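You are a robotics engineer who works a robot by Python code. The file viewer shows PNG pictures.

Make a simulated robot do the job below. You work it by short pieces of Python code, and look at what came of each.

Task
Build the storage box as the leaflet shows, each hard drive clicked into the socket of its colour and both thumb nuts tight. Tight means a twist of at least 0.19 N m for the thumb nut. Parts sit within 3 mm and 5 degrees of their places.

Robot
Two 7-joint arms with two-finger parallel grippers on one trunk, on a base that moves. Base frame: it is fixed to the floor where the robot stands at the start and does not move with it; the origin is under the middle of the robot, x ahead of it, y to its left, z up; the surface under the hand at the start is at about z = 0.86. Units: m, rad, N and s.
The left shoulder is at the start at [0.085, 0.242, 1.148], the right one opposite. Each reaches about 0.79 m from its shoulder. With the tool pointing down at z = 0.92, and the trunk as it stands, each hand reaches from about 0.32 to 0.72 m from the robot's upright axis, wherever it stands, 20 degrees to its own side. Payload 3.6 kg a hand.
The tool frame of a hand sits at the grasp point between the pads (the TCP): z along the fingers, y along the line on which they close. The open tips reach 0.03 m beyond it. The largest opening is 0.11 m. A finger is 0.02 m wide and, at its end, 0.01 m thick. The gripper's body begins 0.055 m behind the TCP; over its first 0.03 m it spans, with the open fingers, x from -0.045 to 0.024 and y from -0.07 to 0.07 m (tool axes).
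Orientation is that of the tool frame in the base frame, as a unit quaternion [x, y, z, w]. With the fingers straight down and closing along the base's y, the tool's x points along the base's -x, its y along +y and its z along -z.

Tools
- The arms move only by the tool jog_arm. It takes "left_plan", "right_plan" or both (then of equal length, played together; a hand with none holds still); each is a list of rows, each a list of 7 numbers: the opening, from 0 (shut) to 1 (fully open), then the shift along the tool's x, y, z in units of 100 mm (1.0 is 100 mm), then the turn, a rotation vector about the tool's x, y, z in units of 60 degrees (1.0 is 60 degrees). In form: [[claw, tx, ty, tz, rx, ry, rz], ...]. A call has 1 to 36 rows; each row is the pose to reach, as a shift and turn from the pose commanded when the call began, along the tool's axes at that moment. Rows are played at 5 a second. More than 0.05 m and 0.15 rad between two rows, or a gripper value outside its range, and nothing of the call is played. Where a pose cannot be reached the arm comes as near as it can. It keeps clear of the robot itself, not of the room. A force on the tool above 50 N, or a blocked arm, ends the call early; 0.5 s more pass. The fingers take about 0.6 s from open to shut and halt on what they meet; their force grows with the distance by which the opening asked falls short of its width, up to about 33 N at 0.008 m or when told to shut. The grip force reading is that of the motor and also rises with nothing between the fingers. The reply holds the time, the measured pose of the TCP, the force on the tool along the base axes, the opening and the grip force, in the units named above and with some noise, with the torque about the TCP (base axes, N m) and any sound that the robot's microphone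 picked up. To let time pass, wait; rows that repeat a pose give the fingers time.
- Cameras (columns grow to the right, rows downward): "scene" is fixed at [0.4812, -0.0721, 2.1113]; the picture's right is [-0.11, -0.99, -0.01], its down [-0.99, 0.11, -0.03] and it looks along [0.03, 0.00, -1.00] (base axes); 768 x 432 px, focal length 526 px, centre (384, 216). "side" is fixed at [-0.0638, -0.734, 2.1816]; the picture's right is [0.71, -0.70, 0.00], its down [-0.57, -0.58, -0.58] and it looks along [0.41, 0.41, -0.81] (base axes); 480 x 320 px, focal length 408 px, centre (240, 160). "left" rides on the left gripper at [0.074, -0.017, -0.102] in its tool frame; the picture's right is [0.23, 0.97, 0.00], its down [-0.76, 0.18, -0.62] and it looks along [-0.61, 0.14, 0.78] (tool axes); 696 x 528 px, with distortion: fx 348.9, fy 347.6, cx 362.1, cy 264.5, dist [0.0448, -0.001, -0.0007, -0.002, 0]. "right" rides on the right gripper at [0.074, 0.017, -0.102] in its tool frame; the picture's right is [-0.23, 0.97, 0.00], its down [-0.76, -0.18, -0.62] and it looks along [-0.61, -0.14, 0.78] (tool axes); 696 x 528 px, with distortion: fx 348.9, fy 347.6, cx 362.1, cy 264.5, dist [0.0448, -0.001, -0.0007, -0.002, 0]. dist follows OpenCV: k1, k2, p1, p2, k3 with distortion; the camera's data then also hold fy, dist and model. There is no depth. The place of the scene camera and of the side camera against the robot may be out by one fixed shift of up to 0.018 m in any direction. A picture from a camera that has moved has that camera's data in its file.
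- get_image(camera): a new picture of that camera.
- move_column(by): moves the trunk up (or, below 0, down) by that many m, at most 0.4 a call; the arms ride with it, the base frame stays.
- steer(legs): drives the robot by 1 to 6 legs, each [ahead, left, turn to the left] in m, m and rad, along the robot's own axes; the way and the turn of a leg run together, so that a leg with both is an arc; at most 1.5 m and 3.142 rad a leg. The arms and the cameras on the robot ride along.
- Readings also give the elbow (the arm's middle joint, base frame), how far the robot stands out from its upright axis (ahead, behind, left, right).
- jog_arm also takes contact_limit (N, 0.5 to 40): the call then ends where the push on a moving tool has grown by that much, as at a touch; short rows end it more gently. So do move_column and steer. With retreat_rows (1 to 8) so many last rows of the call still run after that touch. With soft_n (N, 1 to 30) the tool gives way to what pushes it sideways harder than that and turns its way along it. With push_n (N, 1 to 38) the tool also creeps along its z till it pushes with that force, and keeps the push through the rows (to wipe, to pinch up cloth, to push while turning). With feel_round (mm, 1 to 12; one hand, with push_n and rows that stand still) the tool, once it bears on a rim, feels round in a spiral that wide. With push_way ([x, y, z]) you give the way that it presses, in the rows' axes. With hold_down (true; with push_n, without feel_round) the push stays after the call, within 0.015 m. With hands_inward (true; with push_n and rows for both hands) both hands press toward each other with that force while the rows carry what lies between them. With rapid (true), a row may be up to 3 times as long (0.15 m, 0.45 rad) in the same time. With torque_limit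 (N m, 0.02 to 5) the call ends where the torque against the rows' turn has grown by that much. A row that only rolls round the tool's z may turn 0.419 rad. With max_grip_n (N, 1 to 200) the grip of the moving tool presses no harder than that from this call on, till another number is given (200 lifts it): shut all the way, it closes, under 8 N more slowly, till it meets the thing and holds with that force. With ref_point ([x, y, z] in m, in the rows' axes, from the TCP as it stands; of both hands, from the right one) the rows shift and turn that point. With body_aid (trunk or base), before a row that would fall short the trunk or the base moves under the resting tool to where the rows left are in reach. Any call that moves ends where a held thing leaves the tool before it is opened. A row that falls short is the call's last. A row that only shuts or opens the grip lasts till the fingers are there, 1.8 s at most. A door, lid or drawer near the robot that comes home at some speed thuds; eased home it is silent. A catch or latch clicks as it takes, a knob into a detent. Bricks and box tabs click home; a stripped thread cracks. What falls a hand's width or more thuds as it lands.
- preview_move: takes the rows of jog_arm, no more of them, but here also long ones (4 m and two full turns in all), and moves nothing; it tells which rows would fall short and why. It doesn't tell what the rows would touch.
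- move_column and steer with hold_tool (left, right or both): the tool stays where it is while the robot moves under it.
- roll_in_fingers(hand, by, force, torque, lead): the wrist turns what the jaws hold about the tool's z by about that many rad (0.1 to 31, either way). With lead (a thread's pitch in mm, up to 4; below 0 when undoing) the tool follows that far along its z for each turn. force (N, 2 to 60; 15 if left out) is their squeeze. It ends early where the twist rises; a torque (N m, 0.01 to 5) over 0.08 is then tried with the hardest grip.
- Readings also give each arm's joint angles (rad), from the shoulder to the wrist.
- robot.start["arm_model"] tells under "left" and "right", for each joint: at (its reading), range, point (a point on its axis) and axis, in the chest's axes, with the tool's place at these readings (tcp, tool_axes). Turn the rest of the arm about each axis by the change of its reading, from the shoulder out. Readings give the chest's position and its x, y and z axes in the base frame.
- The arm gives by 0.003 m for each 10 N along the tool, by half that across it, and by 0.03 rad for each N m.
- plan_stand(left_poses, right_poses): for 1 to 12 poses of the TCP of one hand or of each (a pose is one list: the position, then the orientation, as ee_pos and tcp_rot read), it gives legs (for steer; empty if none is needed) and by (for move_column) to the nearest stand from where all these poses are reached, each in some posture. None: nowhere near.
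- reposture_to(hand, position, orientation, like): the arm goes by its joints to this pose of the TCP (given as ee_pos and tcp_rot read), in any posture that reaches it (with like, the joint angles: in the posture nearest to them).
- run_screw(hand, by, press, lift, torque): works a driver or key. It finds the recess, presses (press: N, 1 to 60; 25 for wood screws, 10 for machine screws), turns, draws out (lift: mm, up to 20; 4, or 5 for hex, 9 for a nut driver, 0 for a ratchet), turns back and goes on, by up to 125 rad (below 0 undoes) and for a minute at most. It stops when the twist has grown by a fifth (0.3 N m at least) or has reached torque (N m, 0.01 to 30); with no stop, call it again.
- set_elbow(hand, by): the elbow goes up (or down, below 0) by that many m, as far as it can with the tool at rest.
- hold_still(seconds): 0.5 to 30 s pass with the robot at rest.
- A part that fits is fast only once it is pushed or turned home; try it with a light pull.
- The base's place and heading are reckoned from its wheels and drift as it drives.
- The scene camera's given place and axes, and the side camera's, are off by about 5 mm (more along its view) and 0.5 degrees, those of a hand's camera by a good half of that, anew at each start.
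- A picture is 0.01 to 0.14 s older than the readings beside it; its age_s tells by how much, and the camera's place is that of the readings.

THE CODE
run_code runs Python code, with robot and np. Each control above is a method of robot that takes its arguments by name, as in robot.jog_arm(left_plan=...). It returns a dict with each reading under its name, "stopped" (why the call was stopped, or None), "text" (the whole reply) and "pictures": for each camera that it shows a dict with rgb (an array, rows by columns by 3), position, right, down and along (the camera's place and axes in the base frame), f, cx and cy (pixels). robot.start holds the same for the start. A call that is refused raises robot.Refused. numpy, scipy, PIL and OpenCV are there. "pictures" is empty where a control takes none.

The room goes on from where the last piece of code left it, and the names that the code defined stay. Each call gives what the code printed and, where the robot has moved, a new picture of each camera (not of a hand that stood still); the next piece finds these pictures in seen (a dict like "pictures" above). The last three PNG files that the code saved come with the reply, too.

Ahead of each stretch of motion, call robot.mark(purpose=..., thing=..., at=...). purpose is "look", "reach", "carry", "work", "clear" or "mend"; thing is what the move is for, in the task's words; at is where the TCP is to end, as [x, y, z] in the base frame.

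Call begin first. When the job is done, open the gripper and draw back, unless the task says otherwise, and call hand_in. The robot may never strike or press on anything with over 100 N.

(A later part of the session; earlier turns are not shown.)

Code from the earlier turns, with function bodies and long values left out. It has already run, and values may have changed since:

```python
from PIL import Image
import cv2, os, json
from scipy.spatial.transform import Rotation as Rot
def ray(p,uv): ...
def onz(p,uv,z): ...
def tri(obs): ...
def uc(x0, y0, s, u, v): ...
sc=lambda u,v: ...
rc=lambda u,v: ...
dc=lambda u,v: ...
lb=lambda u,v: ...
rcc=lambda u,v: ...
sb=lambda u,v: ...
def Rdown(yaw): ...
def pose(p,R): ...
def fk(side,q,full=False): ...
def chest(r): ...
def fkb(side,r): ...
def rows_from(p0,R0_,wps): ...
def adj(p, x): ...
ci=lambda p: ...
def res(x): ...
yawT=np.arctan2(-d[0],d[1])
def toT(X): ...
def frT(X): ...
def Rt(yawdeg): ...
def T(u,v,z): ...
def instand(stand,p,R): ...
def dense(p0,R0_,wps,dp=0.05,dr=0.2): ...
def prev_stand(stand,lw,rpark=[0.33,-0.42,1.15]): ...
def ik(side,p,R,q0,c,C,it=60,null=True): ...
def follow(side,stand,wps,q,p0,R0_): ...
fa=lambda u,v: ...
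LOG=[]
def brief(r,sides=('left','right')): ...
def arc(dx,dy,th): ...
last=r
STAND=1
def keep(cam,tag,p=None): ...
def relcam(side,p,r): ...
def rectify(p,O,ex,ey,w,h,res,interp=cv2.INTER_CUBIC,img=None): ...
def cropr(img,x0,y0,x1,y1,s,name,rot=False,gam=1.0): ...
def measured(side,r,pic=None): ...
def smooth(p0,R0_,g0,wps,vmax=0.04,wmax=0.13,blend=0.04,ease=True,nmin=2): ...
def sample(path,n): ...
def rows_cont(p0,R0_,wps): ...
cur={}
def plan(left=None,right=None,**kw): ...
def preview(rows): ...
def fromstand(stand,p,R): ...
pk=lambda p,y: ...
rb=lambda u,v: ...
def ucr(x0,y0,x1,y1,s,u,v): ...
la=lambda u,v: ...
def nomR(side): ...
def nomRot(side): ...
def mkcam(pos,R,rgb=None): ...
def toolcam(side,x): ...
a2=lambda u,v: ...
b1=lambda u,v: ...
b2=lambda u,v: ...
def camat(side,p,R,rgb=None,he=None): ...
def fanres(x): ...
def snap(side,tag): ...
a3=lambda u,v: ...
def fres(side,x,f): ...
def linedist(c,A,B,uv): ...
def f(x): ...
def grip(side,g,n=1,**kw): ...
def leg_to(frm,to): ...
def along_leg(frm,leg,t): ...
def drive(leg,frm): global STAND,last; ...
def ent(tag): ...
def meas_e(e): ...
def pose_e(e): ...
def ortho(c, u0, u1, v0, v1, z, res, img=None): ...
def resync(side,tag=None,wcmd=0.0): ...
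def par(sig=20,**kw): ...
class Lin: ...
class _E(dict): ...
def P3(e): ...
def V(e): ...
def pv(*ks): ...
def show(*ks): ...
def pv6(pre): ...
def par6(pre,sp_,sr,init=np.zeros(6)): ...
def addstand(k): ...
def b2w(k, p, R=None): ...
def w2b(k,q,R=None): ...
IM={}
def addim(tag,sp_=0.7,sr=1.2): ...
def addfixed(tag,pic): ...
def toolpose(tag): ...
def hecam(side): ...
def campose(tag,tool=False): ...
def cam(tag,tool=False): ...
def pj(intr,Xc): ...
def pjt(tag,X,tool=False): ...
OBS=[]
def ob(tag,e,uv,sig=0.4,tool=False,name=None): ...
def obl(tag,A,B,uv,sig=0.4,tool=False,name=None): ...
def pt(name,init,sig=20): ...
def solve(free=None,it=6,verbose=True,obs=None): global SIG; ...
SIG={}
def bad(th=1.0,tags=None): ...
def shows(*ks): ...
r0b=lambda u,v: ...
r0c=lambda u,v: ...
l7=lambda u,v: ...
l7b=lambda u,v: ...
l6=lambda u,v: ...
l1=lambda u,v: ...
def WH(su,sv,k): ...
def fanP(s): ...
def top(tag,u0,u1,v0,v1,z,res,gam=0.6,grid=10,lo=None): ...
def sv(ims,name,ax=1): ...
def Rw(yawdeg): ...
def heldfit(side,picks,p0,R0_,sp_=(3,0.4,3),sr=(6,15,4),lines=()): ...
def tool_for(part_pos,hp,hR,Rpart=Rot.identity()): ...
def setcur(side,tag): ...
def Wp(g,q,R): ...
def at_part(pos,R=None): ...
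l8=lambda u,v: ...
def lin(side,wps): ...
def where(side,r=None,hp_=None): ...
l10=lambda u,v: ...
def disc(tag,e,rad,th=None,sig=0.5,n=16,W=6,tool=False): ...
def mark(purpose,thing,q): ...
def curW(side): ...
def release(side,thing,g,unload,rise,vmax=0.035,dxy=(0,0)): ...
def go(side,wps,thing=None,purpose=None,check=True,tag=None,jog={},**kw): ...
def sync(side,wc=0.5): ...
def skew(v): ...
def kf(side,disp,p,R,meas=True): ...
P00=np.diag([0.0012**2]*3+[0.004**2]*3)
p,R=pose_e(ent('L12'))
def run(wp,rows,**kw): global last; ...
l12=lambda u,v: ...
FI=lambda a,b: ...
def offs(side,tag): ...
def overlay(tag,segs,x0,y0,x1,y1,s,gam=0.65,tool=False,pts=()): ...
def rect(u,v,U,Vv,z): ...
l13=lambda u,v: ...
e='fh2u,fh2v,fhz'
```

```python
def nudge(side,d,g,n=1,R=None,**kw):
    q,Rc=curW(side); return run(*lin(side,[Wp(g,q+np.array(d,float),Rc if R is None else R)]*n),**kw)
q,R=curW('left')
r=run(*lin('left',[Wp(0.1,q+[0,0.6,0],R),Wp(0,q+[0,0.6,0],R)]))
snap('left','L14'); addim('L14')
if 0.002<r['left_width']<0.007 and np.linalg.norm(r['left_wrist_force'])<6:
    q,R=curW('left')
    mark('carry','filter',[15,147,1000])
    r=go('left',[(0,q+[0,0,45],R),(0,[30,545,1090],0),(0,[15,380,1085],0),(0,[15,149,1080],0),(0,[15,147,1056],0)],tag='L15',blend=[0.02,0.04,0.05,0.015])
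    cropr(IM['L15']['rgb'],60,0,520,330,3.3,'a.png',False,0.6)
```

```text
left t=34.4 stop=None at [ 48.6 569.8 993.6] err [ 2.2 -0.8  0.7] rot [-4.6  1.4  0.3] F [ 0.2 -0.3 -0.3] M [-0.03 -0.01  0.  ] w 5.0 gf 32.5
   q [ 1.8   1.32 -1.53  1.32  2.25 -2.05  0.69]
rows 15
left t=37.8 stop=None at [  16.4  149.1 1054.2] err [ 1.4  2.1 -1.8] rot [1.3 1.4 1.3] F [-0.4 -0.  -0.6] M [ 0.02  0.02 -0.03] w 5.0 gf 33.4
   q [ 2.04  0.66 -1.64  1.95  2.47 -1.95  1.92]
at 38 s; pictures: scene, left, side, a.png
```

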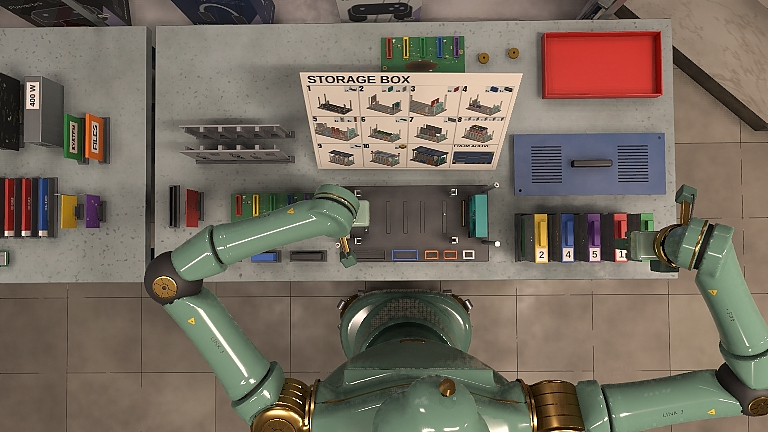

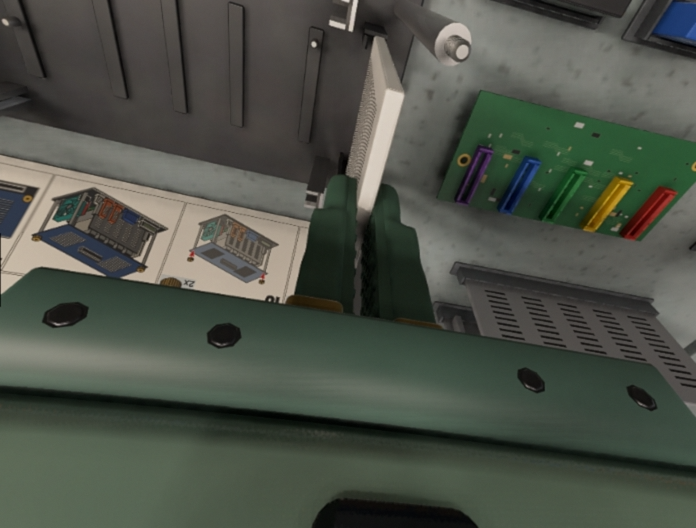

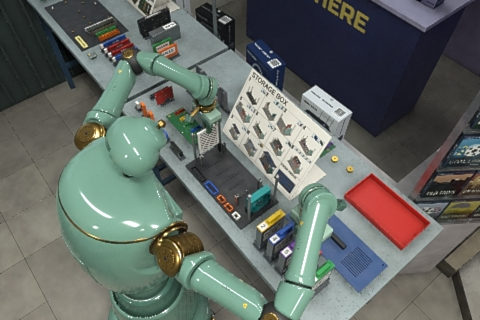

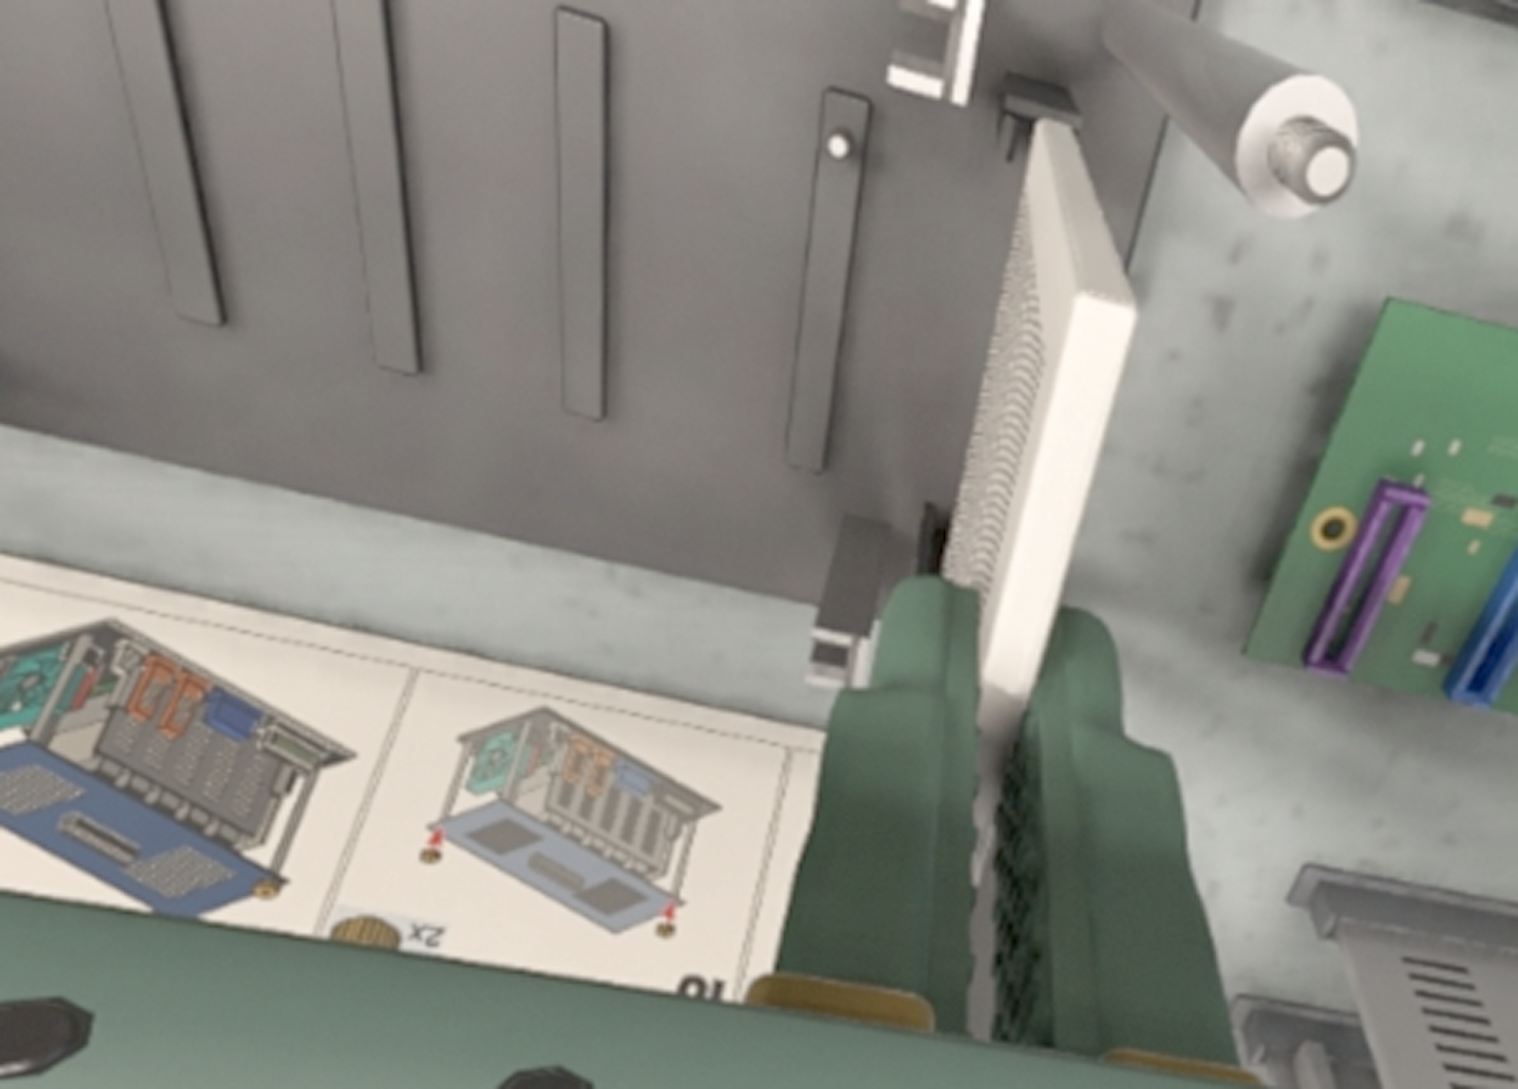

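```python
l15=lambda u,v:uc(60,0,3.3,u,v)
ob('L15','pinLu,pinLv,zpin',l15(838,145),0.35); ob('L15','pinRu,pinRv,zpin',(5,23),0.7)
ob('L15',WH(-1,1,'in'),l15(915,81),0.4); ob('L15',WH(1,1,'in'),l15(830,637),0.5)
ob('L15','uc-pu,pv_,zstud',l15(1327,171),0.4); ob('L15','uc-pu,pv_,zpost',l15(1297,146),0.6)
ob('L15','bhRu,bhRv,zb',l15(1333,528),0.4); ob('L15','bu-bU,bv-bV,zb',l15(1389,298),0.5); ob('L15','bu+bU,bv-bV,zb',l15(1245,655),0.5)
ob('L15','smd1u,smd1v,smd1z',(579.3,125.5),0.6); ob('L15','bhLu,bhLv,zb',(694.5,166),1.0)
obl('L15','PU,-PV,zp','PU,PV,zp',l15(100,446)); obl('L15','PU,-PV,zp','PU,PV,zp',l15(700,580)); obl('L15','-PU,PV,zp','PU,PV,zp',l15(1180,60))
par(r0=-71,r1=-20,r2=20,r3=60,r4=111,rw=4,ru0=-24,ru1=52,zr=875)
RC=lambda i,a,b:f"{'ru0' if a<0 else 'ru1'},r{i}+{b}*rw,zr"
for i,a,b,uv in [(4,-1,-1,(824,90)),(4,-1,1,(870,99)),(4,1,-1,(786,464)),(4,1,1,(823,471)),(3,-1,-1,(557,10)),(3,-1,1,(604,20)),(3,1,1,(602,419)),(3,1,-1,(564,411)),(2,1,1,(417,374)),(1,1,1,(220,324))]: ob('L15',RC(i,a,b),l15(*uv),0.5)
for i,a,b,uv in [(0,-1,-1,(970,270)),(0,1,-1,(831,581)),(1,-1,-1,(1202,326)),(1,-1,1,(1241,334)),(1,1,-1,(1018,619)),(2,-1,-1,(1377,368)),(2,-1,1,(1415,375)),(2,1,-1,(1160,646))]: ob('L10',RC(i,a,b),l10(*uv),0.5)
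for i,a,b,uv in [(0,-1,-1,(830,280)),(0,1,-1,(684,637)),(1,-1,-1,(1087,343)),(1,-1,1,(1129,353)),(1,1,-1,(893,680)),(2,-1,-1,(1277,390)),(2,1,-1,(1051,713)),(3,-1,-1,(1464,434))]: ob('L8',RC(i,a,b),l8(*uv),0.5)
for i,a,b,uv in [(1,-1,-1,(436,420)),(2,-1,-1,(647,472)),(3,-1,-1,(854,522)),(4,-1,-1,(1112,585)),(4,1,-1,(836,942)),(3,1,-1,(608,893)),(1,1,-1,(250,817))]: ob('L7',RC(i,a,b),l7b(*uv),0.6)
solve(); bad(0.9,['L15','L10','L8','L7']); shows('r0','r1','r2','r3','r4','rw','ru0','ru1','zr','zp','zpin','zstud','zpost','uc','vc','pinLu','pinLv','pinRu','pinRv','st2x','st2y','st2t')
print(pv6('heleft'),pv6('imL15_'))
hp,hR=heldfit('left',[((-44.5,-2.6,120),l15(1078,291)),((-44.5,2.6,120),l15(1137,304)),((-44.5,-2.6,0),l15(1038,118)),((-44.5,2.6,0),l15(1069,125))],np.array([3,0,129.]),Rw(0).inv(),sp_=(3,0.4,1),
   lines=[((-44.5,-2.6,120),(44.5,-2.6,120),l15(990,640)),((-44.5,2.6,120),(44.5,2.6,120),l15(1056,600))])
q,R=toolpose('L15'); print('tool',q,(R*Rw(0).inv()).as_rotvec()*1000,'part',q+R.apply(hp),(R*hR).as_rotvec()*1000)
sv([top('L15',-45,-15,130,165,920,0.05,lo=(0,140),grid=5),top('L15',35,75,130,165,920,0.0667,lo=(0,140),grid=5)[:600]],'a.png')
```

```text
n 500 cost 189.0 last step 0.003
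[('L10', 'uc+-1*whu,vc+-1*whv,zwh', np.float64(1.1)), ('L15', 'pinRu,pinRv,zpin', np.float64(-0.9)), ('L15', 'bhLu,bhLv,zb', np.float64(3.3)), ('L15', 'bhLu,bhLv,zb', np.float64(-1.1)), ('L15', 'ru0,r4+1*rw,zr', np.float64(1.1)), ('L15', 'ru0,r3+1*rw,zr', np.float64(1.1))]
r0=-70.75(0.24), r1=-19.59(0.20), r2=20.34(0.23), r3=60.41(0.22), r4=111.40(0.25), rw=4.29(0.08), ru0=-22.24(0.25), ru1=51.86(0.28), zr=875.40(0.78), zp=871.55(0.90), zpin=884.96(0.78), zstud=1050.40(0.86), zpost=1038.61(0.74), uc=15.00(0.23), vc=20.16(0.10), pinLu=-15.14(0.28), pinLv=111.37(0.25), pinRu=21.00(0.27), pinRv=-70.85(0.19), st2x=-6.16(0.58), st2y=0.24(0.33), st2t=0.33(0.86)
[-6.0457  2.3271  2.1189 -0.1109 -0.8199 -1.9715] [-0.8887  0.0191 -0.2945 -0.2261  0.2897  0.53  ]
held d [-0.11 -0.28 -0.27  0.89  0.86 -1.41] res [ 0.1 -0.3 -0.1  0.3  0.1 -0.2  0.   0.3  0.5 -0.5]
tool [  15.502   149.2064 1053.9305] [1.0647 1.6497 1.2662] part [ 12.4021 149.058  925.2068] [0.1795 2.5084 2.6745]
Traceback (most recent call last):
  File "code43", line 20, in <module>
    sv([top('L15',-45,-15,130,165,920,0.05,lo=(0,140),grid=5),top('L15',35,75,130,165,920,0.0667,lo=(0,140),grid=5)[:600]],'a.png')
    ~~^^^^^^^^^^^^^^^^^^^^^^^^^^^^^^^^^^^^^^^^^^^^^^^^^^^^^^^^^^^^^^^^^^^^^^^^^^^^^^^^^^^^^^^^^^^^^^^^^^^^^^^^^^^^^^^^^^^^^^^^^^^^^
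  File "code31", line 22, in sv
    def sv(ims,name,ax=1): Image.fromarray(np.concatenate(ims,ax)).save(name)
                                           ~~~~~~~~~~~~~~^^^^^^^^
ValueError: all the input array dimensions except for the concatenation axis must match exactly, but along dimension 0, the array at index 0 has size 600 and the array at index 1 has size 599
at 38 s; pictures: none, as the robot has not moved
```

```python
def sv(ims,name,ax=1):
    m=max(i.shape[1-ax] for i in ims); out=[]
    for i in ims:
        pad=[(0,0)]*3; pad[1-ax]=(0,m-i.shape[1-ax]); pad[ax]=(0,4); out.append(np.pad(i,pad))
    Image.fromarray(np.concatenate(out,ax)).save(name)
OBS[:]=[o for o in OBS if not(o['tag']=='L15' and o['name']=='bhLu,bhLv,zb')]
sv([top('L15',-45,-15,130,165,920,0.06,lo=(0,140),grid=5),top('L15',35,75,130,165,920,0.08,lo=(0,140),grid=5)],'a.png')
```

```text
at 38 s; pictures: a.png
```

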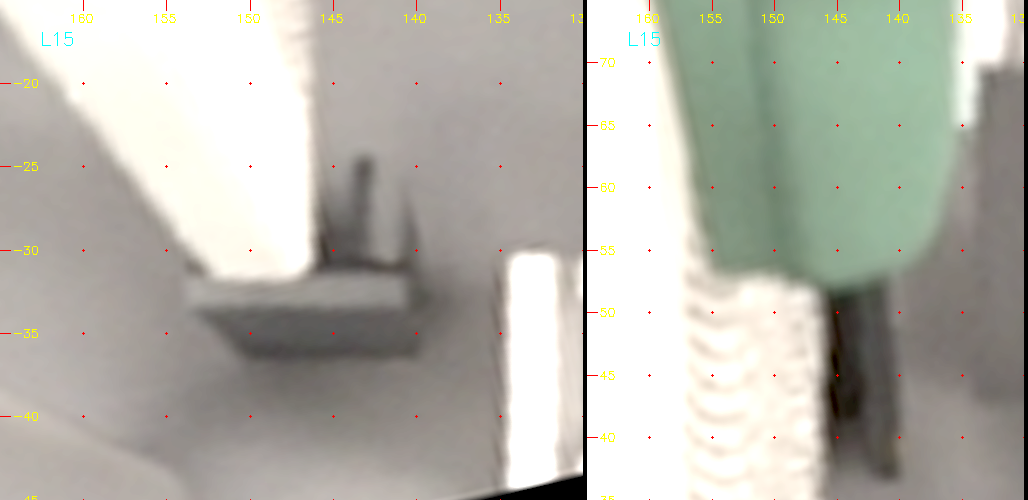

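```python
def insert(side,tag,uv,zmouth,zseat,over=3.5,limit=15,step=5,rotw=1.0,zend=None,**kw):
    q,R=toolpose(tag); qc,Rc=curW(side)
    dR=Rot.from_rotvec((hR.inv()*R.inv()).as_rotvec()*rotw); Rn=dR*R; Rcn=dR*Rc
    z0=(q+R.apply(hp))[2]; zs=[max(min(z0-1,zmouth+3),zmouth+1.5),zmouth]
    if z0>zmouth+9: zs=list(np.arange(z0-5,zs[0]+2,-5))+zs
    z=zmouth; stop=zseat-over if zend is None else zend
    while z>stop+0.01:
        z=max(stop,z-(2.5 if z>zmouth-4 else step if z>zseat+step+1.5 else 1.75)); zs.append(z)
    zs.append(z)
    w=[Wp(cur[side]['g'],np.array([uv[0],uv[1],z])-Rn.apply(hp)+(qc-q),Rcn) for z in zs]
    print('part now',(q+R.apply(hp)).round(1),'turn',(dR.as_rotvec()*1000).round(1),'rows',len(w))
    r=run(*lin(side,w),contact_limit=limit,**kw); where(side); return r
mark('work','filter',[18,147,1001])
r=insert('left','L15',(15,147.1),920,872)
snap('left','L16'); addim('L16')
```

```text
part now [ 12.4 149.1 925.2] turn [-0.2 -2.5 -2.7] rows 17
left t=41.4 stop=None at [  18.3  144.5 1001.4] err [ 0.5 -1.2  2.7] rot [5.8 3.6 1.1] F [-1.9  3.5  4.7] M [ 0.19 -0.02  0.  ] w 5.0 gf 33.1
   q [ 1.92  0.66 -1.65  1.97  2.31 -1.88  1.91]
  plate frame: tool [  18.8  144.3 1001.7] part [ 15.7 144.8 873. ] F [-1.9  3.5  4.7] M [ 0.19 -0.02  0.  ]
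at 41 s; pictures: scene, left, side
```

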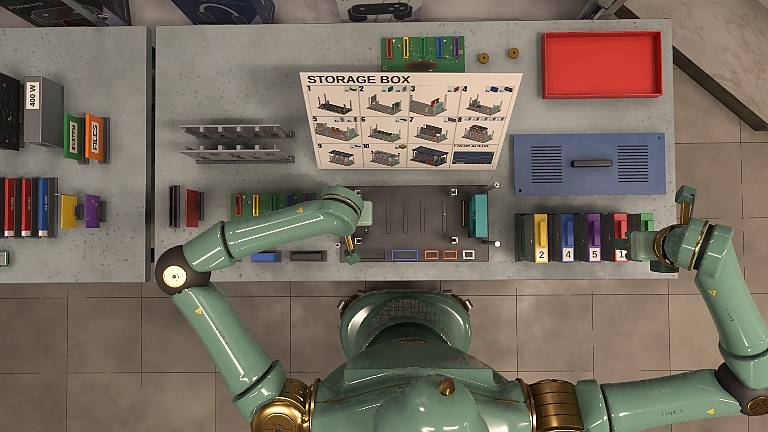

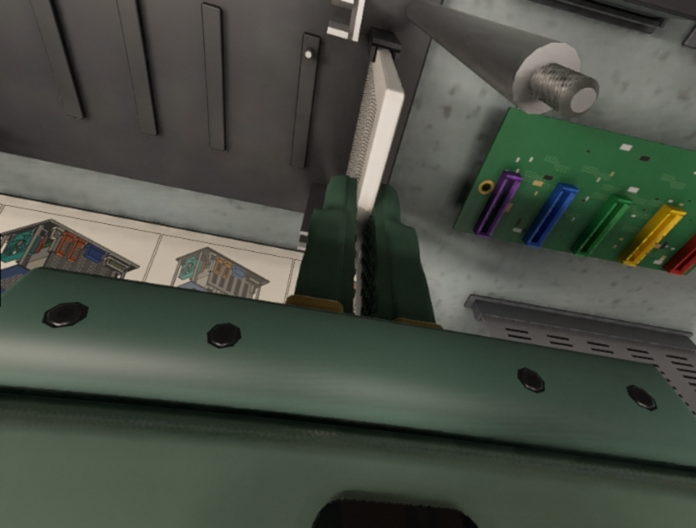

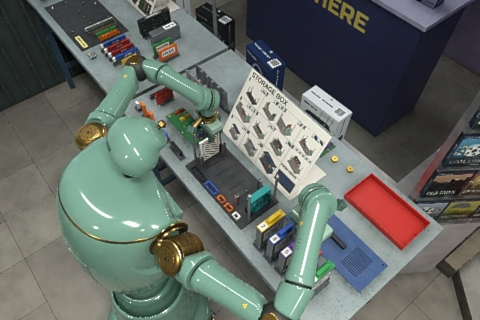

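```python
BLOBS=[]; EDGES=[]; OCC={}   # OCC: name -> (centre, half sizes), plate frame
def blob(name,e,hu,hv,pol=1,round_=False,m=1.5): BLOBS.append(dict(name=name,e=e,hu=hu,hv=hv,pol=pol,round=round_,m=m))
def edge(name,A,B,n=6,pol=None,th=4): EDGES.append(dict(name=name,A=A,B=B,n=n,pol=pol,th=th))
blob('pin','pinLu,pinLv,zpin',1.4,1.4,1,True); blob('pin','pinRu,pinRv,zpin',1.4,1.4,1,True)
for su in(-1,1):
    for sv_ in(-1,1):
        blob('wh',WH(su,sv_,'in'),1.2,4,1,m=1.2); blob('wh',WH(su,sv_,'out'),1.2,4,1,m=1.2); blob('wh',WH(su,sv_,'end'),7,1.1,1,m=1.1)
blob('board','smd1u,smd1v,smd1z',1.8,3.2); blob('board','smd2u,smd2v,smd2z',1.8,3.2)
blob('board','bhLu,bhLv,zb',2.1,2.1,-1,True,1.6); blob('board','bhRu,bhRv,zb',2.1,2.1,-1,True,1.6); blob('lid','lh1u,lh1v,lh1z',2.6,2.6,-1,True,2.5)
edge('plate','PU,-PV+10,zp','PU,PV-10,zp',14); edge('plate','-PU+5,PV,zp','PU-5,PV,zp',6); edge('plate','-PU+5,-PV,zp','PU-5,-PV,zp',6)
for A,B in rect('bu','bv','bU','bV','zb'): edge('board',A,B,6)
for a in(-1,1):
    for b in(-1,1):
        OCC[f'post{a}{b}']=(np.array([15+a*60,b*162,960.]),np.array([5,5,78.5 if a*b>0 else 90]))
OCC['fan']=(np.array([15,-142.8,918.]),np.array([46,12.5,46.])); OCC['filter']=(np.array([15,147.1,932.]),np.array([44.5,2.6,60.]))
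HELD={'left':None,'right':None}
def hits(o,X,c,h,shrink=0.):
    d=X-o; d=np.where(np.abs(d)<1e-9,1e-9,d); t1=(c-h-o)/d; t2=(c+h-o)/d
    tn=np.minimum(t1,t2).max(); tf=np.maximum(t1,t2).min()
    return tn<tf and tf>0 and tn<1-2.5/np.linalg.norm(d)
def visible(tag,X,mg=1.0,skip=()):
    o,Rc=campose(tag); Xc=Rc.inv().apply(X-o)
    if Xc[2]<10 or np.hypot(Xc[0],Xc[1])/Xc[2]>1.35: return False
    uv=pjt(tag,X)[0]
    if not(4<uv[0]<691 and 4<uv[1]<523): return False
    q,R=toolpose(tag); ot=R.inv().apply(o-q); Xt=R.inv().apply(X-q); w=IM[tag]['w']/2
    bx=[(np.array([0,0,-70.]),np.array([25,75,17.]))]
    for s in(-1,1): bx+=[(np.array([0,s*(w+6),18.]),np.array([11,6,12.])),(np.array([0,s*(w+9.5),-24.]),np.array([12,9.5,31.]))]
    if any(hits(ot,Xt,c,h+mg) for c,h in bx): return False
    hd=IM[tag].get('held')
    if hd is not None:
        p_,R_,boxes=hd; oo=R_.inv().apply(ot-p_); XX_=R_.inv().apply(Xt-p_)
        if any(hits(oo,XX_,np.array(c,float),np.array(h,float)+mg) for c,h in boxes): return False
    return not any(hits(o,X,c,h+mg*0.6) for k,(c,h) in OCC.items() if k not in skip)
def findblob(tag,b,W):
    X=V(b['e']); res=0.125; hu,hv,m=b['hu'],b['hv'],b['m']
    if not all(visible(tag,X+[a*hu,c*hv,0]) for a in(-1,1) for c in(-1,1)): return None
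    Hu,Hv=hu+m+W,hv+m+W
    im=rectify(cam(tag),X+[Hu,Hv,0],np.array([0,-1.,0]),np.array([-1.,0,0]),2*Hv,2*Hu,res); g=im.astype(np.float32).mean(2)
    k=int(round(W/res)); ny,nx=g.shape[0]-2*k,g.shape[1]-2*k
    yy,xx=np.mgrid[:ny,:nx]; du=Hu-(yy+k+0.5)*res; dv=Hv-(xx+k+0.5)*res
    t=((du/hu)**2+(dv/hv)**2<1) if b['round'] else ((abs(du)<hu)&(abs(dv)<hv))
    t=cv2.GaussianBlur(t.astype(np.float32)*b['pol'],(0,0),0.6/res,borderType=cv2.BORDER_CONSTANT)
    c=cv2.matchTemplate(g,t,cv2.TM_CCOEFF_NORMED); i,j=np.unravel_index(c.argmax(),c.shape)
    if c[i,j]<0.72 or min(i,j)==0 or max(i,j)==2*k or g[i:i+ny,j:j+nx].std()<5: return None
    return pjt(tag,X+[-(i-k)*res,-(j-k)*res,0])[0]
def findedge(tag,A,B,n,W,th=4,tool=False,pol=None,vis=True,skip=()):
    A,B=P3(A),P3(B); a,b=V(A),V(B); out=[]; img=IM[tag]['rgb'].astype(np.float32)
    for t in (np.arange(n)+0.5)/n:
        X=a+t*(b-a)
        if vis and not visible(tag,X,1.5,skip): continue
        uv=pjt(tag,X,tool)[0]; d=pjt(tag,X+(b-a)*1e-3,tool)[0]-uv; d/=np.linalg.norm(d); nn=np.array([-d[1],d[0]])
        s=np.arange(-W-1,W+1.01,0.25); pts=uv+s[None,:,None]*nn+np.arange(-2,2.1,1)[:,None,None]*d
        if (pts<1).any() or (pts[...,0]>694).any() or (pts[...,1]>526).any(): continue
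        pr=cv2.remap(img,pts[...,0].astype(np.float32),pts[...,1].astype(np.float32),cv2.INTER_CUBIC).mean(0)
        gr=(pr[4:]-pr[:-4]); gr=np.linalg.norm(gr,axis=1)/np.sqrt(3) if pol is None else gr@np.array(pol,float)
        i=np.argmax(gr)
        if i<2 or i>len(gr)-3 or gr[i]<th: continue
        w_=np.maximum(gr[max(i-4,0):i+5]-0.7*gr[i],0); si=(s[2:-2][max(i-4,0):i+5]*w_).sum()/w_.sum()
        out.append(dict(tag=tag,P=[x*float(1-t)+y*float(t) for x,y in zip(A,B)],uv=uv+si*nn,n=nn,sig=0.6,tool=tool,name='edge',auto='a'))
    return out
def auto(tag,full=True,Ws=((3,4),(1.5,2))):
    if 'held' not in IM[tag]: IM[tag]['held']=HELD[IM[tag]['side']]
    for Wb,We in Ws:
        OBS[:]=[o for o in OBS if not(o['tag']==tag and o.get('auto')=='a')]; nb=ne=0
        for b in BLOBS:
            uv=findblob(tag,b,Wb)
            if uv is not None:
                ob(tag,b['e'],uv,0.45); OBS[-1]['auto']=OBS[-2]['auto']='a'; nb+=1
        for e in EDGES:
            o=findedge(tag,e['A'],e['B'],e['n'],We,e['th'],pol=e['pol'],skip=(e['name'],)); OBS.extend(o); ne+=len(o)
        mine=[o for o in OBS if o['tag']==tag and not o['tool']]
        solve(lambda k:k.startswith('im'+tag+'_'),it=4,verbose=False,obs=mine)
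    sg=[SIG['im'+tag+'_'+str(i)] for i in range(3)]
    if full: solve(it=3,verbose=False)
    rs=np.array([o['res'] for o in mine]) if mine else np.zeros(1)
    q,R=toolpose(tag); e=(R*Rw(0).inv()); 
    print(f'{tag}: {nb} blobs {ne} edge pts, rms {np.sqrt(np.mean(np.minimum(rs**2,4))):.2f} out {(abs(rs)>1.2).sum()}; tool',q.round(2),'+-',np.round(sg,2),'xyz-rot',np.round(e.as_euler('xyz')*[1000,1000,180/np.pi],2),'d',pv6('im'+tag+'_').round(1))
    return q,R
HELD['left']=(hp,hR,[((0,0,60),(44.5,2.6,60))])
q,R=auto('L16'); print('part',q+R.apply(hp),(R*hR).as_rotvec()*1000); print(curW('left')[0])
sv([overlay('L16',[(e['A'],e['B']) for e in EDGES],200,0,696,260,3,pts=[b['e'] for b in BLOBS]+['uc-pu,pv_,zstud'])],'a.png')
```

```text
L16: 5 blobs 25 edge pts, rms 0.37 out 1; tool [  17.75  145.99 1000.8 ] +- [0.14 0.14 0.25] xyz-rot [ 5.79  1.92 -0.04] d [-0.5  1.3 -0.6 -0.4  0.4  0.8]
part [ 14.6198 146.4549 872.0818] [4.9089 2.7727 0.6415]
[ 17.6969 145.9232 998.6911]
at 41 s; pictures: a.png
```

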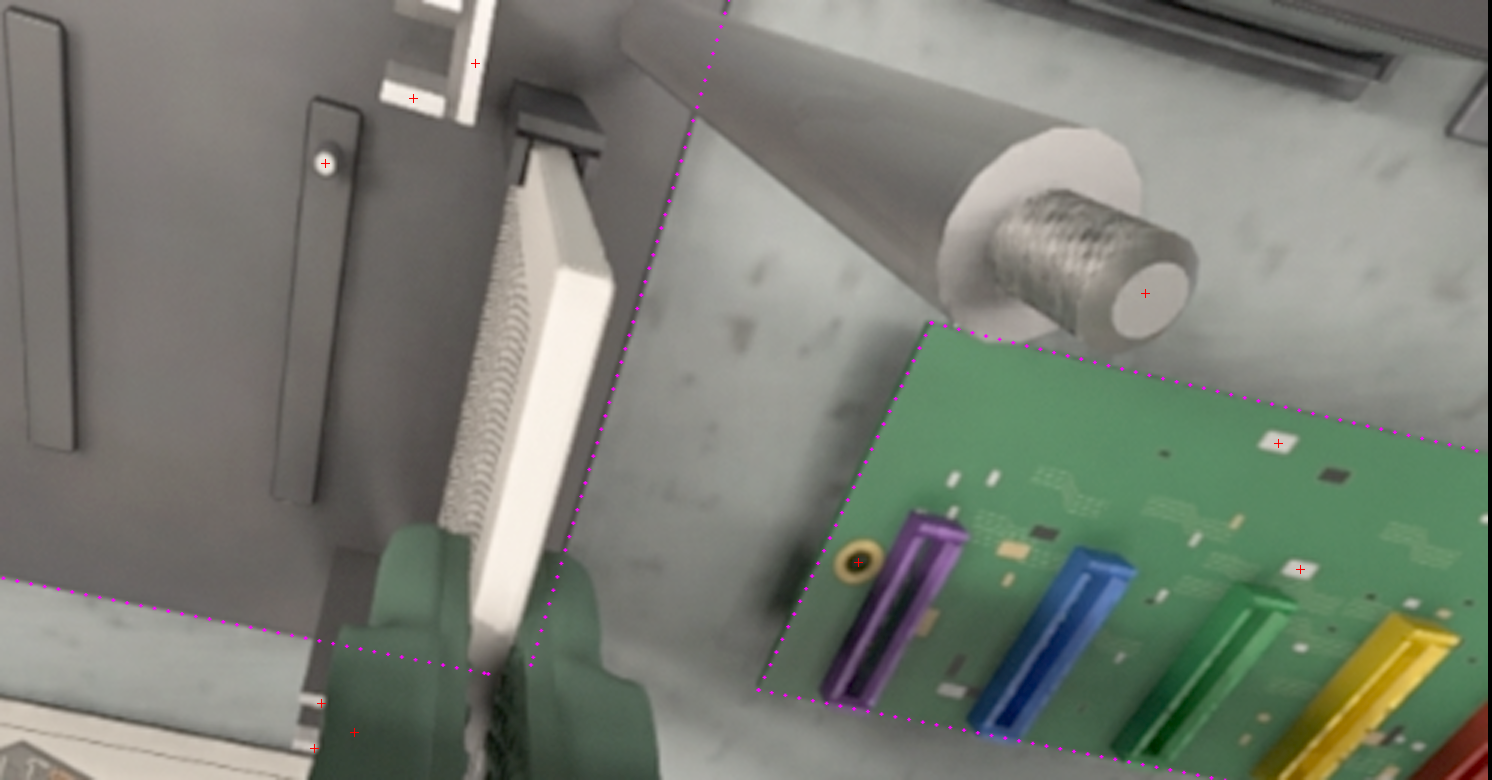

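```python
r=release('left','filter',0.17,2,45); HELD['left']=None
OCC['card']=(np.array([37.8,511.3,907.]),np.array([42.7,1,34.]))
r=go('left',[(0.25,[18,160,1095],0),(0.6,[30,350,1085],-45),(0.93,[37.8,511.3,1045],-90),(0.93,[37.8,511.3,1005],-90)],'red card','reach',tag='L17',blend=[0.03,0.1,0.025])
q,R=auto('L17'); print(curW('left')[0])
sv([overlay('L17',rect('cau','cav','caU','caV','caz'),100,0,620,300,2.9)],'a.png')
```

```text
left t=43.1 stop=None at [  17.3  147.3 1045.6] err [-0.4  1.4 -0.1] rot [-4.3  4.3  2.4] F [ 0.  -0.1  0.4] M [-0.01  0.01  0.  ] w 19.2 gf 0.0
   q [ 2.03  0.66 -1.64  1.95  2.45 -1.93  1.92]
rows 16
left t=46.9 stop=None at [  40.4  511.2 1005.7] err [ 2.6 -0.1  0.7] rot [-1.8  3.  -1.5] F [-1.1  0.2 -0.4] M [0.02 0.03 0.03] w 102.0 gf 0.1
   q [ 1.52  1.32 -1.13  1.56  2.31 -2.24 -0.55]
L17: 1 blobs 8 edge pts, rms 0.29 out 0; tool [  39.73  511.05 1005.46] +- [0.29 0.42 0.57] xyz-rot [ -3.1   -1.79 -90.09] d [-0.3 -0.1 -0.3  0.   0.1 -0.1]
[  38.1115  511.2791 1005.1258]
at 47 s; pictures: scene, left, side, a.png
```

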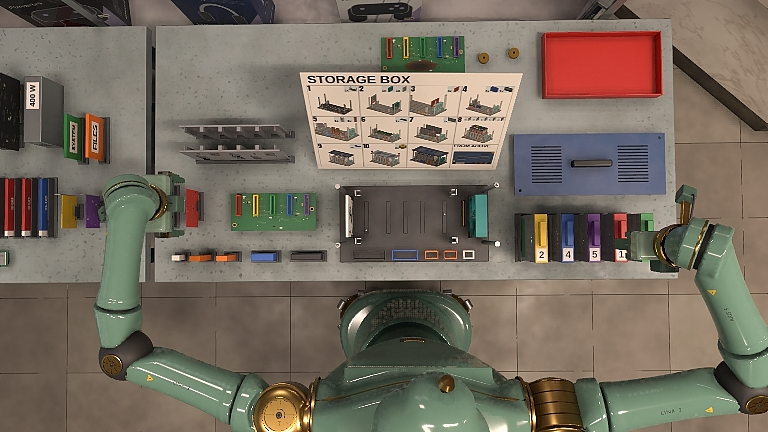

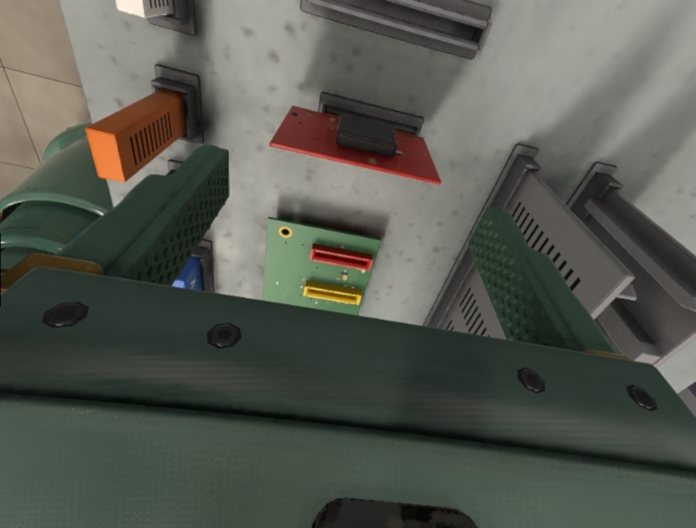

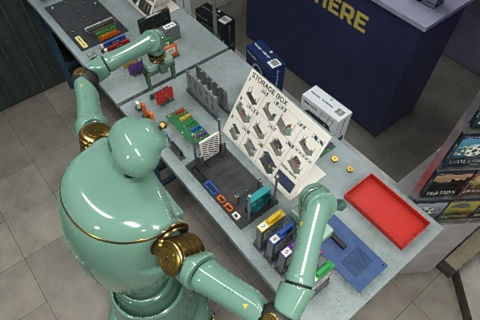

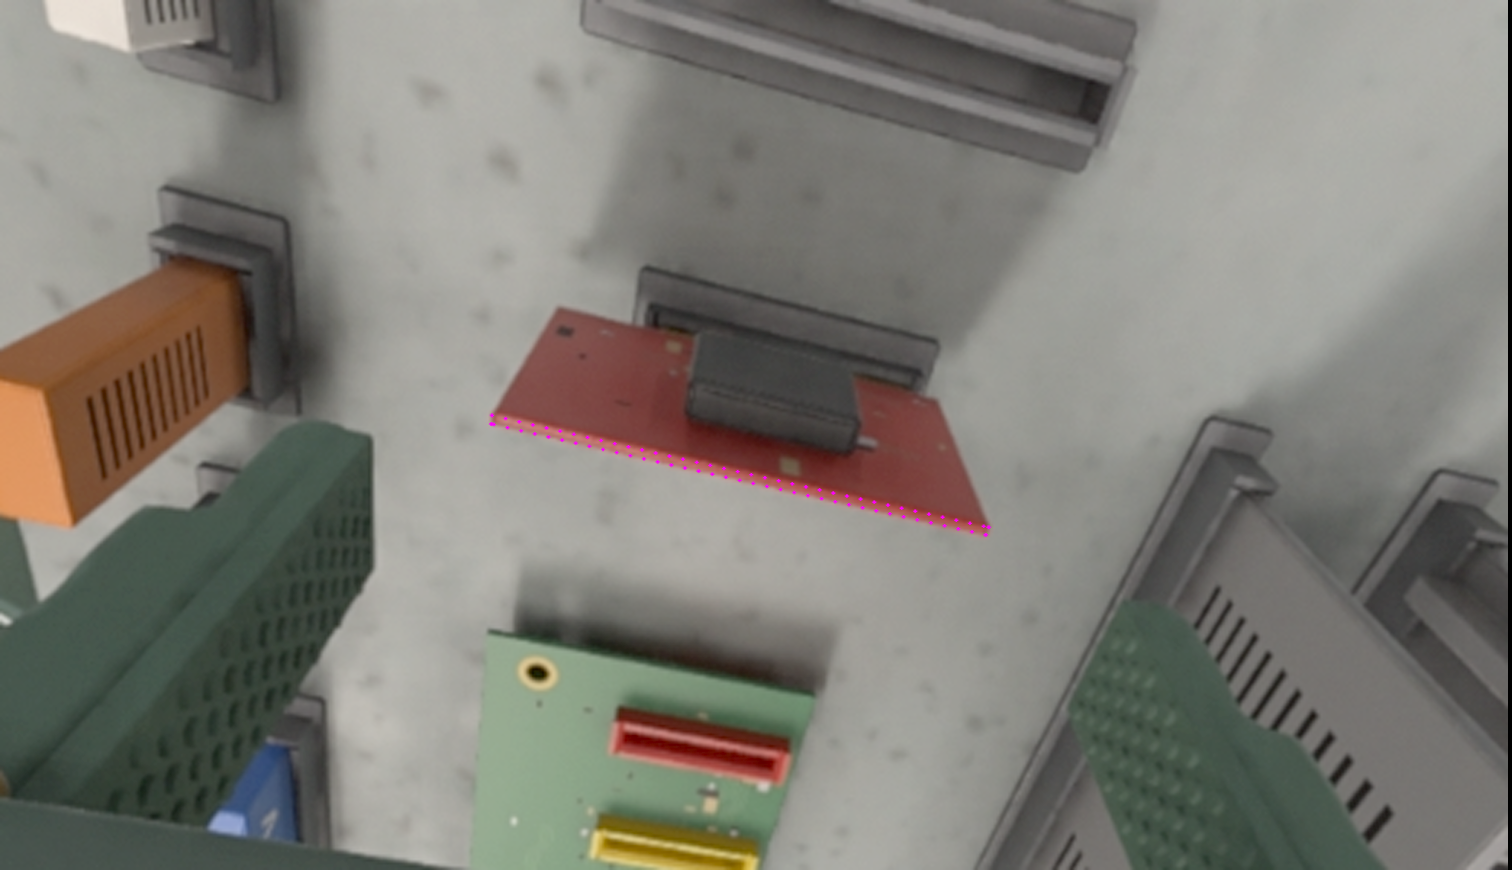

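```python
l17=lambda u,v:uc(100,0,2.9,u,v)
ob('L17','cau-caU,cav,caz',l17(492,420)); ob('L17','cau+caU,cav,caz',l17(989,530)); ob('L17','cau-caU,cav+caV,caz0',l17(558,306),0.5); ob('L17','cau+caU,cav+caV,caz0',l17(938,399),0.5)
par(chu=37,chU=34,chV=9)
ob('L17','chu-chU,cav+chV,fhz',l17(643,267),0.5); ob('L17','chu+chU,cav+chV,fhz',l17(940,341),0.5); ob('L12','chu-chU,cav+chV,fhz',l12(548,140),0.5); ob('L12','chu+chU,cav+chV,fhz',l12(514,483),0.5); ob('L13','chu-chU,cav+chV,fhz',l13(393,139),0.5); ob('L13','chu+chU,cav+chV,fhz',l13(357,619),0.5)
ob('L17','bu-bU,bv+bV,zb',l17(488,631),0.5); ob('L17','bu+bU,bv+bV,zb',l17(815,694),0.5)
solve(); bad(0.9,['L17']); shows('cau','cav','caU','caz','caz0','chu','chU','chV','fhz'); print(toolpose('L17')[0],curW('left')[0],pv6('heleft'))
r=go('left',[(0.91,[37.0,511.3,970],-90),(0.88,[37.0,511.3,943],-90)],tag='L18',check=False,vmax=0.025,blend=0.015)
edge('card','cau-caU,cav+caV,caz0','cau-caU,cav+caV,caz',4); edge('card','cau+caU,cav+caV,caz0','cau+caU,cav+caV,caz',4); edge('card','cau-caU,cav-caV,caz','cau+caU,cav-caV,caz',6)
q,R=auto('L18')
sv([overlay('L18',rect('cau','cav','caU','caV','caz'),100,0,620,300,2.5)],'a.png')
```

```text
n 567 cost 212.7 last step 0.002
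[('L17', 'bu+bU,bv+bV,zb', np.float64(0.9))]
cau=38.34(0.39), cav=511.30(0.44), caU=42.75(0.18), caz=940.27(0.88), caz0=874.15(1.11), chu=45.74(0.50), chU=34.22(0.25), chV=9.11(0.29), fhz=861.59(1.73)
[  39.5855  511.0953 1005.5892] [  38.1096  511.2809 1005.1258] [-6.2922  2.4252  2.1546  0.5117 -0.9824 -1.8308]
rows 5
left t=48.7 stop=None at [ 35.5 509.3 943.3] err [-1.5 -2.   0.3] rot [ 0.4  1.  -1. ] F [-0.3  0.2  0. ] M [ 0.01 -0.02  0.  ] w 97.2 gf 0.0
   q [ 1.35  1.35 -1.13  1.59  2.14 -1.99 -0.69]
L18: 0 blobs 14 edge pts, rms 0.32 out 0; tool [ 36.49 509.99 943.42] +- [0.11 0.16 0.27] xyz-rot [ -1.02   0.77 -90.06] d [ 0.6  0.7  0.1  0.4 -0.   0.2]
at 49 s; pictures: scene, left, side, a.png
```

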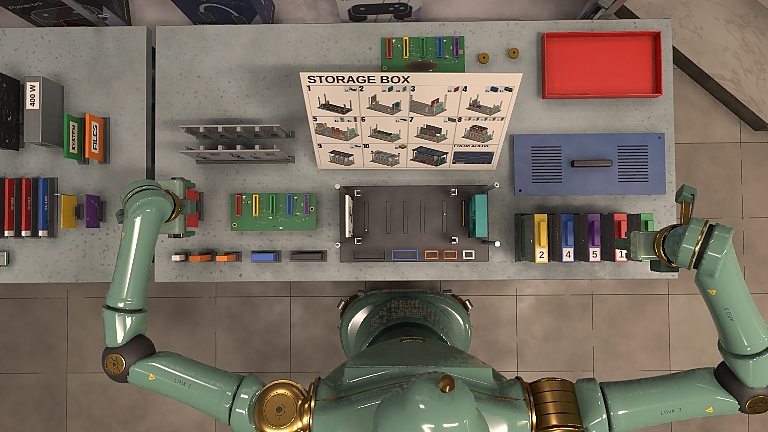

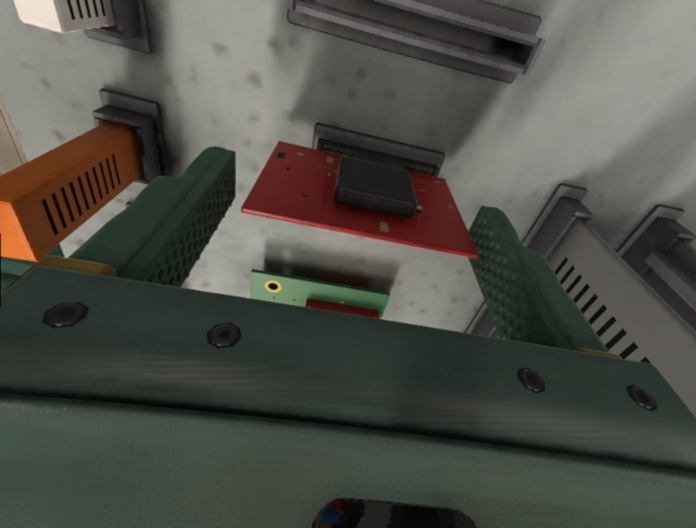

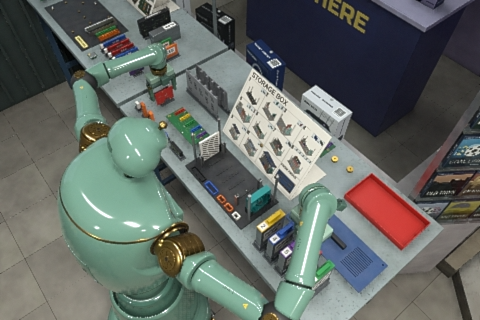

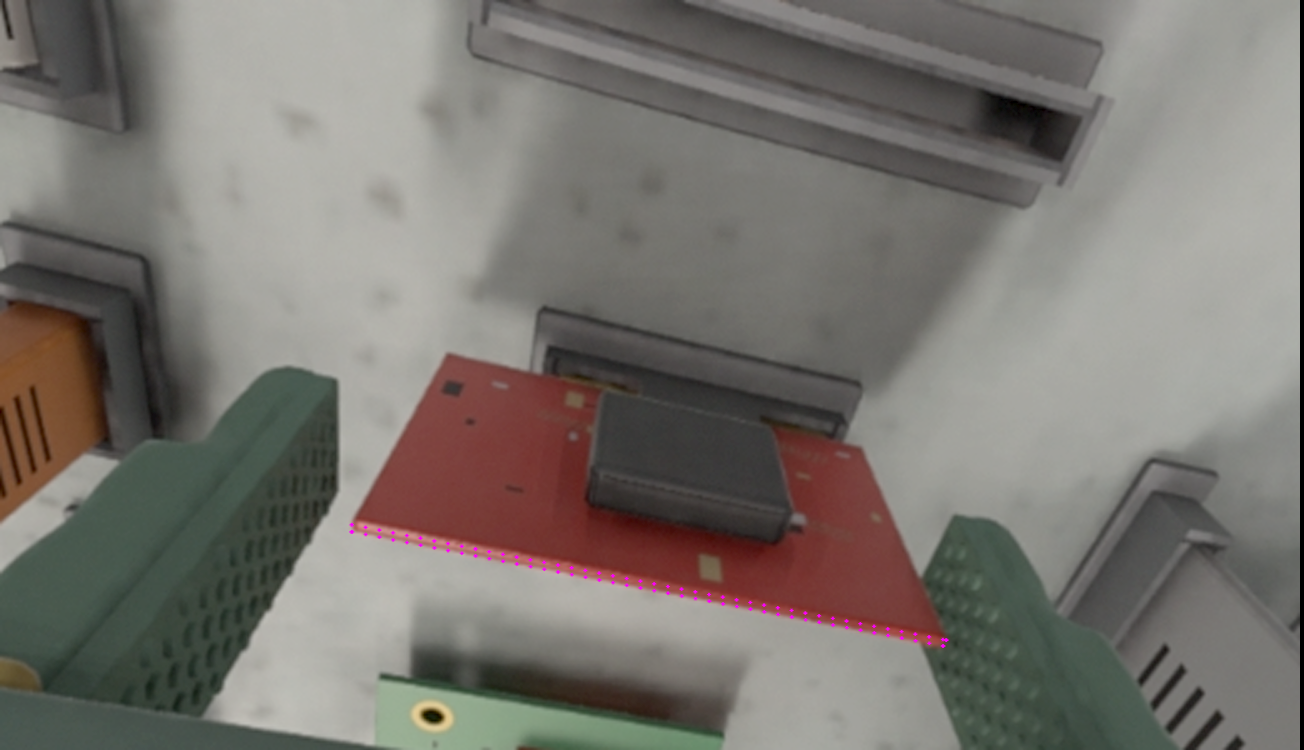

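```python
q,R=curW('left')
r=run(*lin('left',[Wp(0.83,q+[1.6,0.6,0],R),Wp(0.0,q+[1.6,0.6,0],R)]))
snap('left','L19'); addim('L19'); q,R=auto('L19',full=False)
hp=R.inv().apply(V('cau,cav,caz0')-q); hR=R.inv(); print(hp)
sv([top(t,-20,65,-130,-100,881,0.12,lo=(0,150),grid=5) for t in('R1','R0','R6','S')],'a.png')
```

```text
left t=50.1 stop=None at [ 38.5 509.6 943.6] err [-0.2 -1.9  0.5] rot [-0.7  2.8 -0.5] F [-0.1  0.5  1.2] M [0.03 0.03 0.01] w 85.0 gf 32.9
   q [ 1.35  1.34 -1.13  1.58  2.14 -1.99 -0.69]
L19: 0 blobs 10 edge pts, rms 0.16 out 0; tool [ 38.59 510.28 943.97] +- [0.16 0.21 0.35] xyz-rot [ -3.08  -0.59 -90.03] d [ 0.1  0.6  0.4  0.2 -0.   0. ]
[ 0.9852 -0.0932 69.7257]
at 50 s; pictures: scene, left, side, a.png
```

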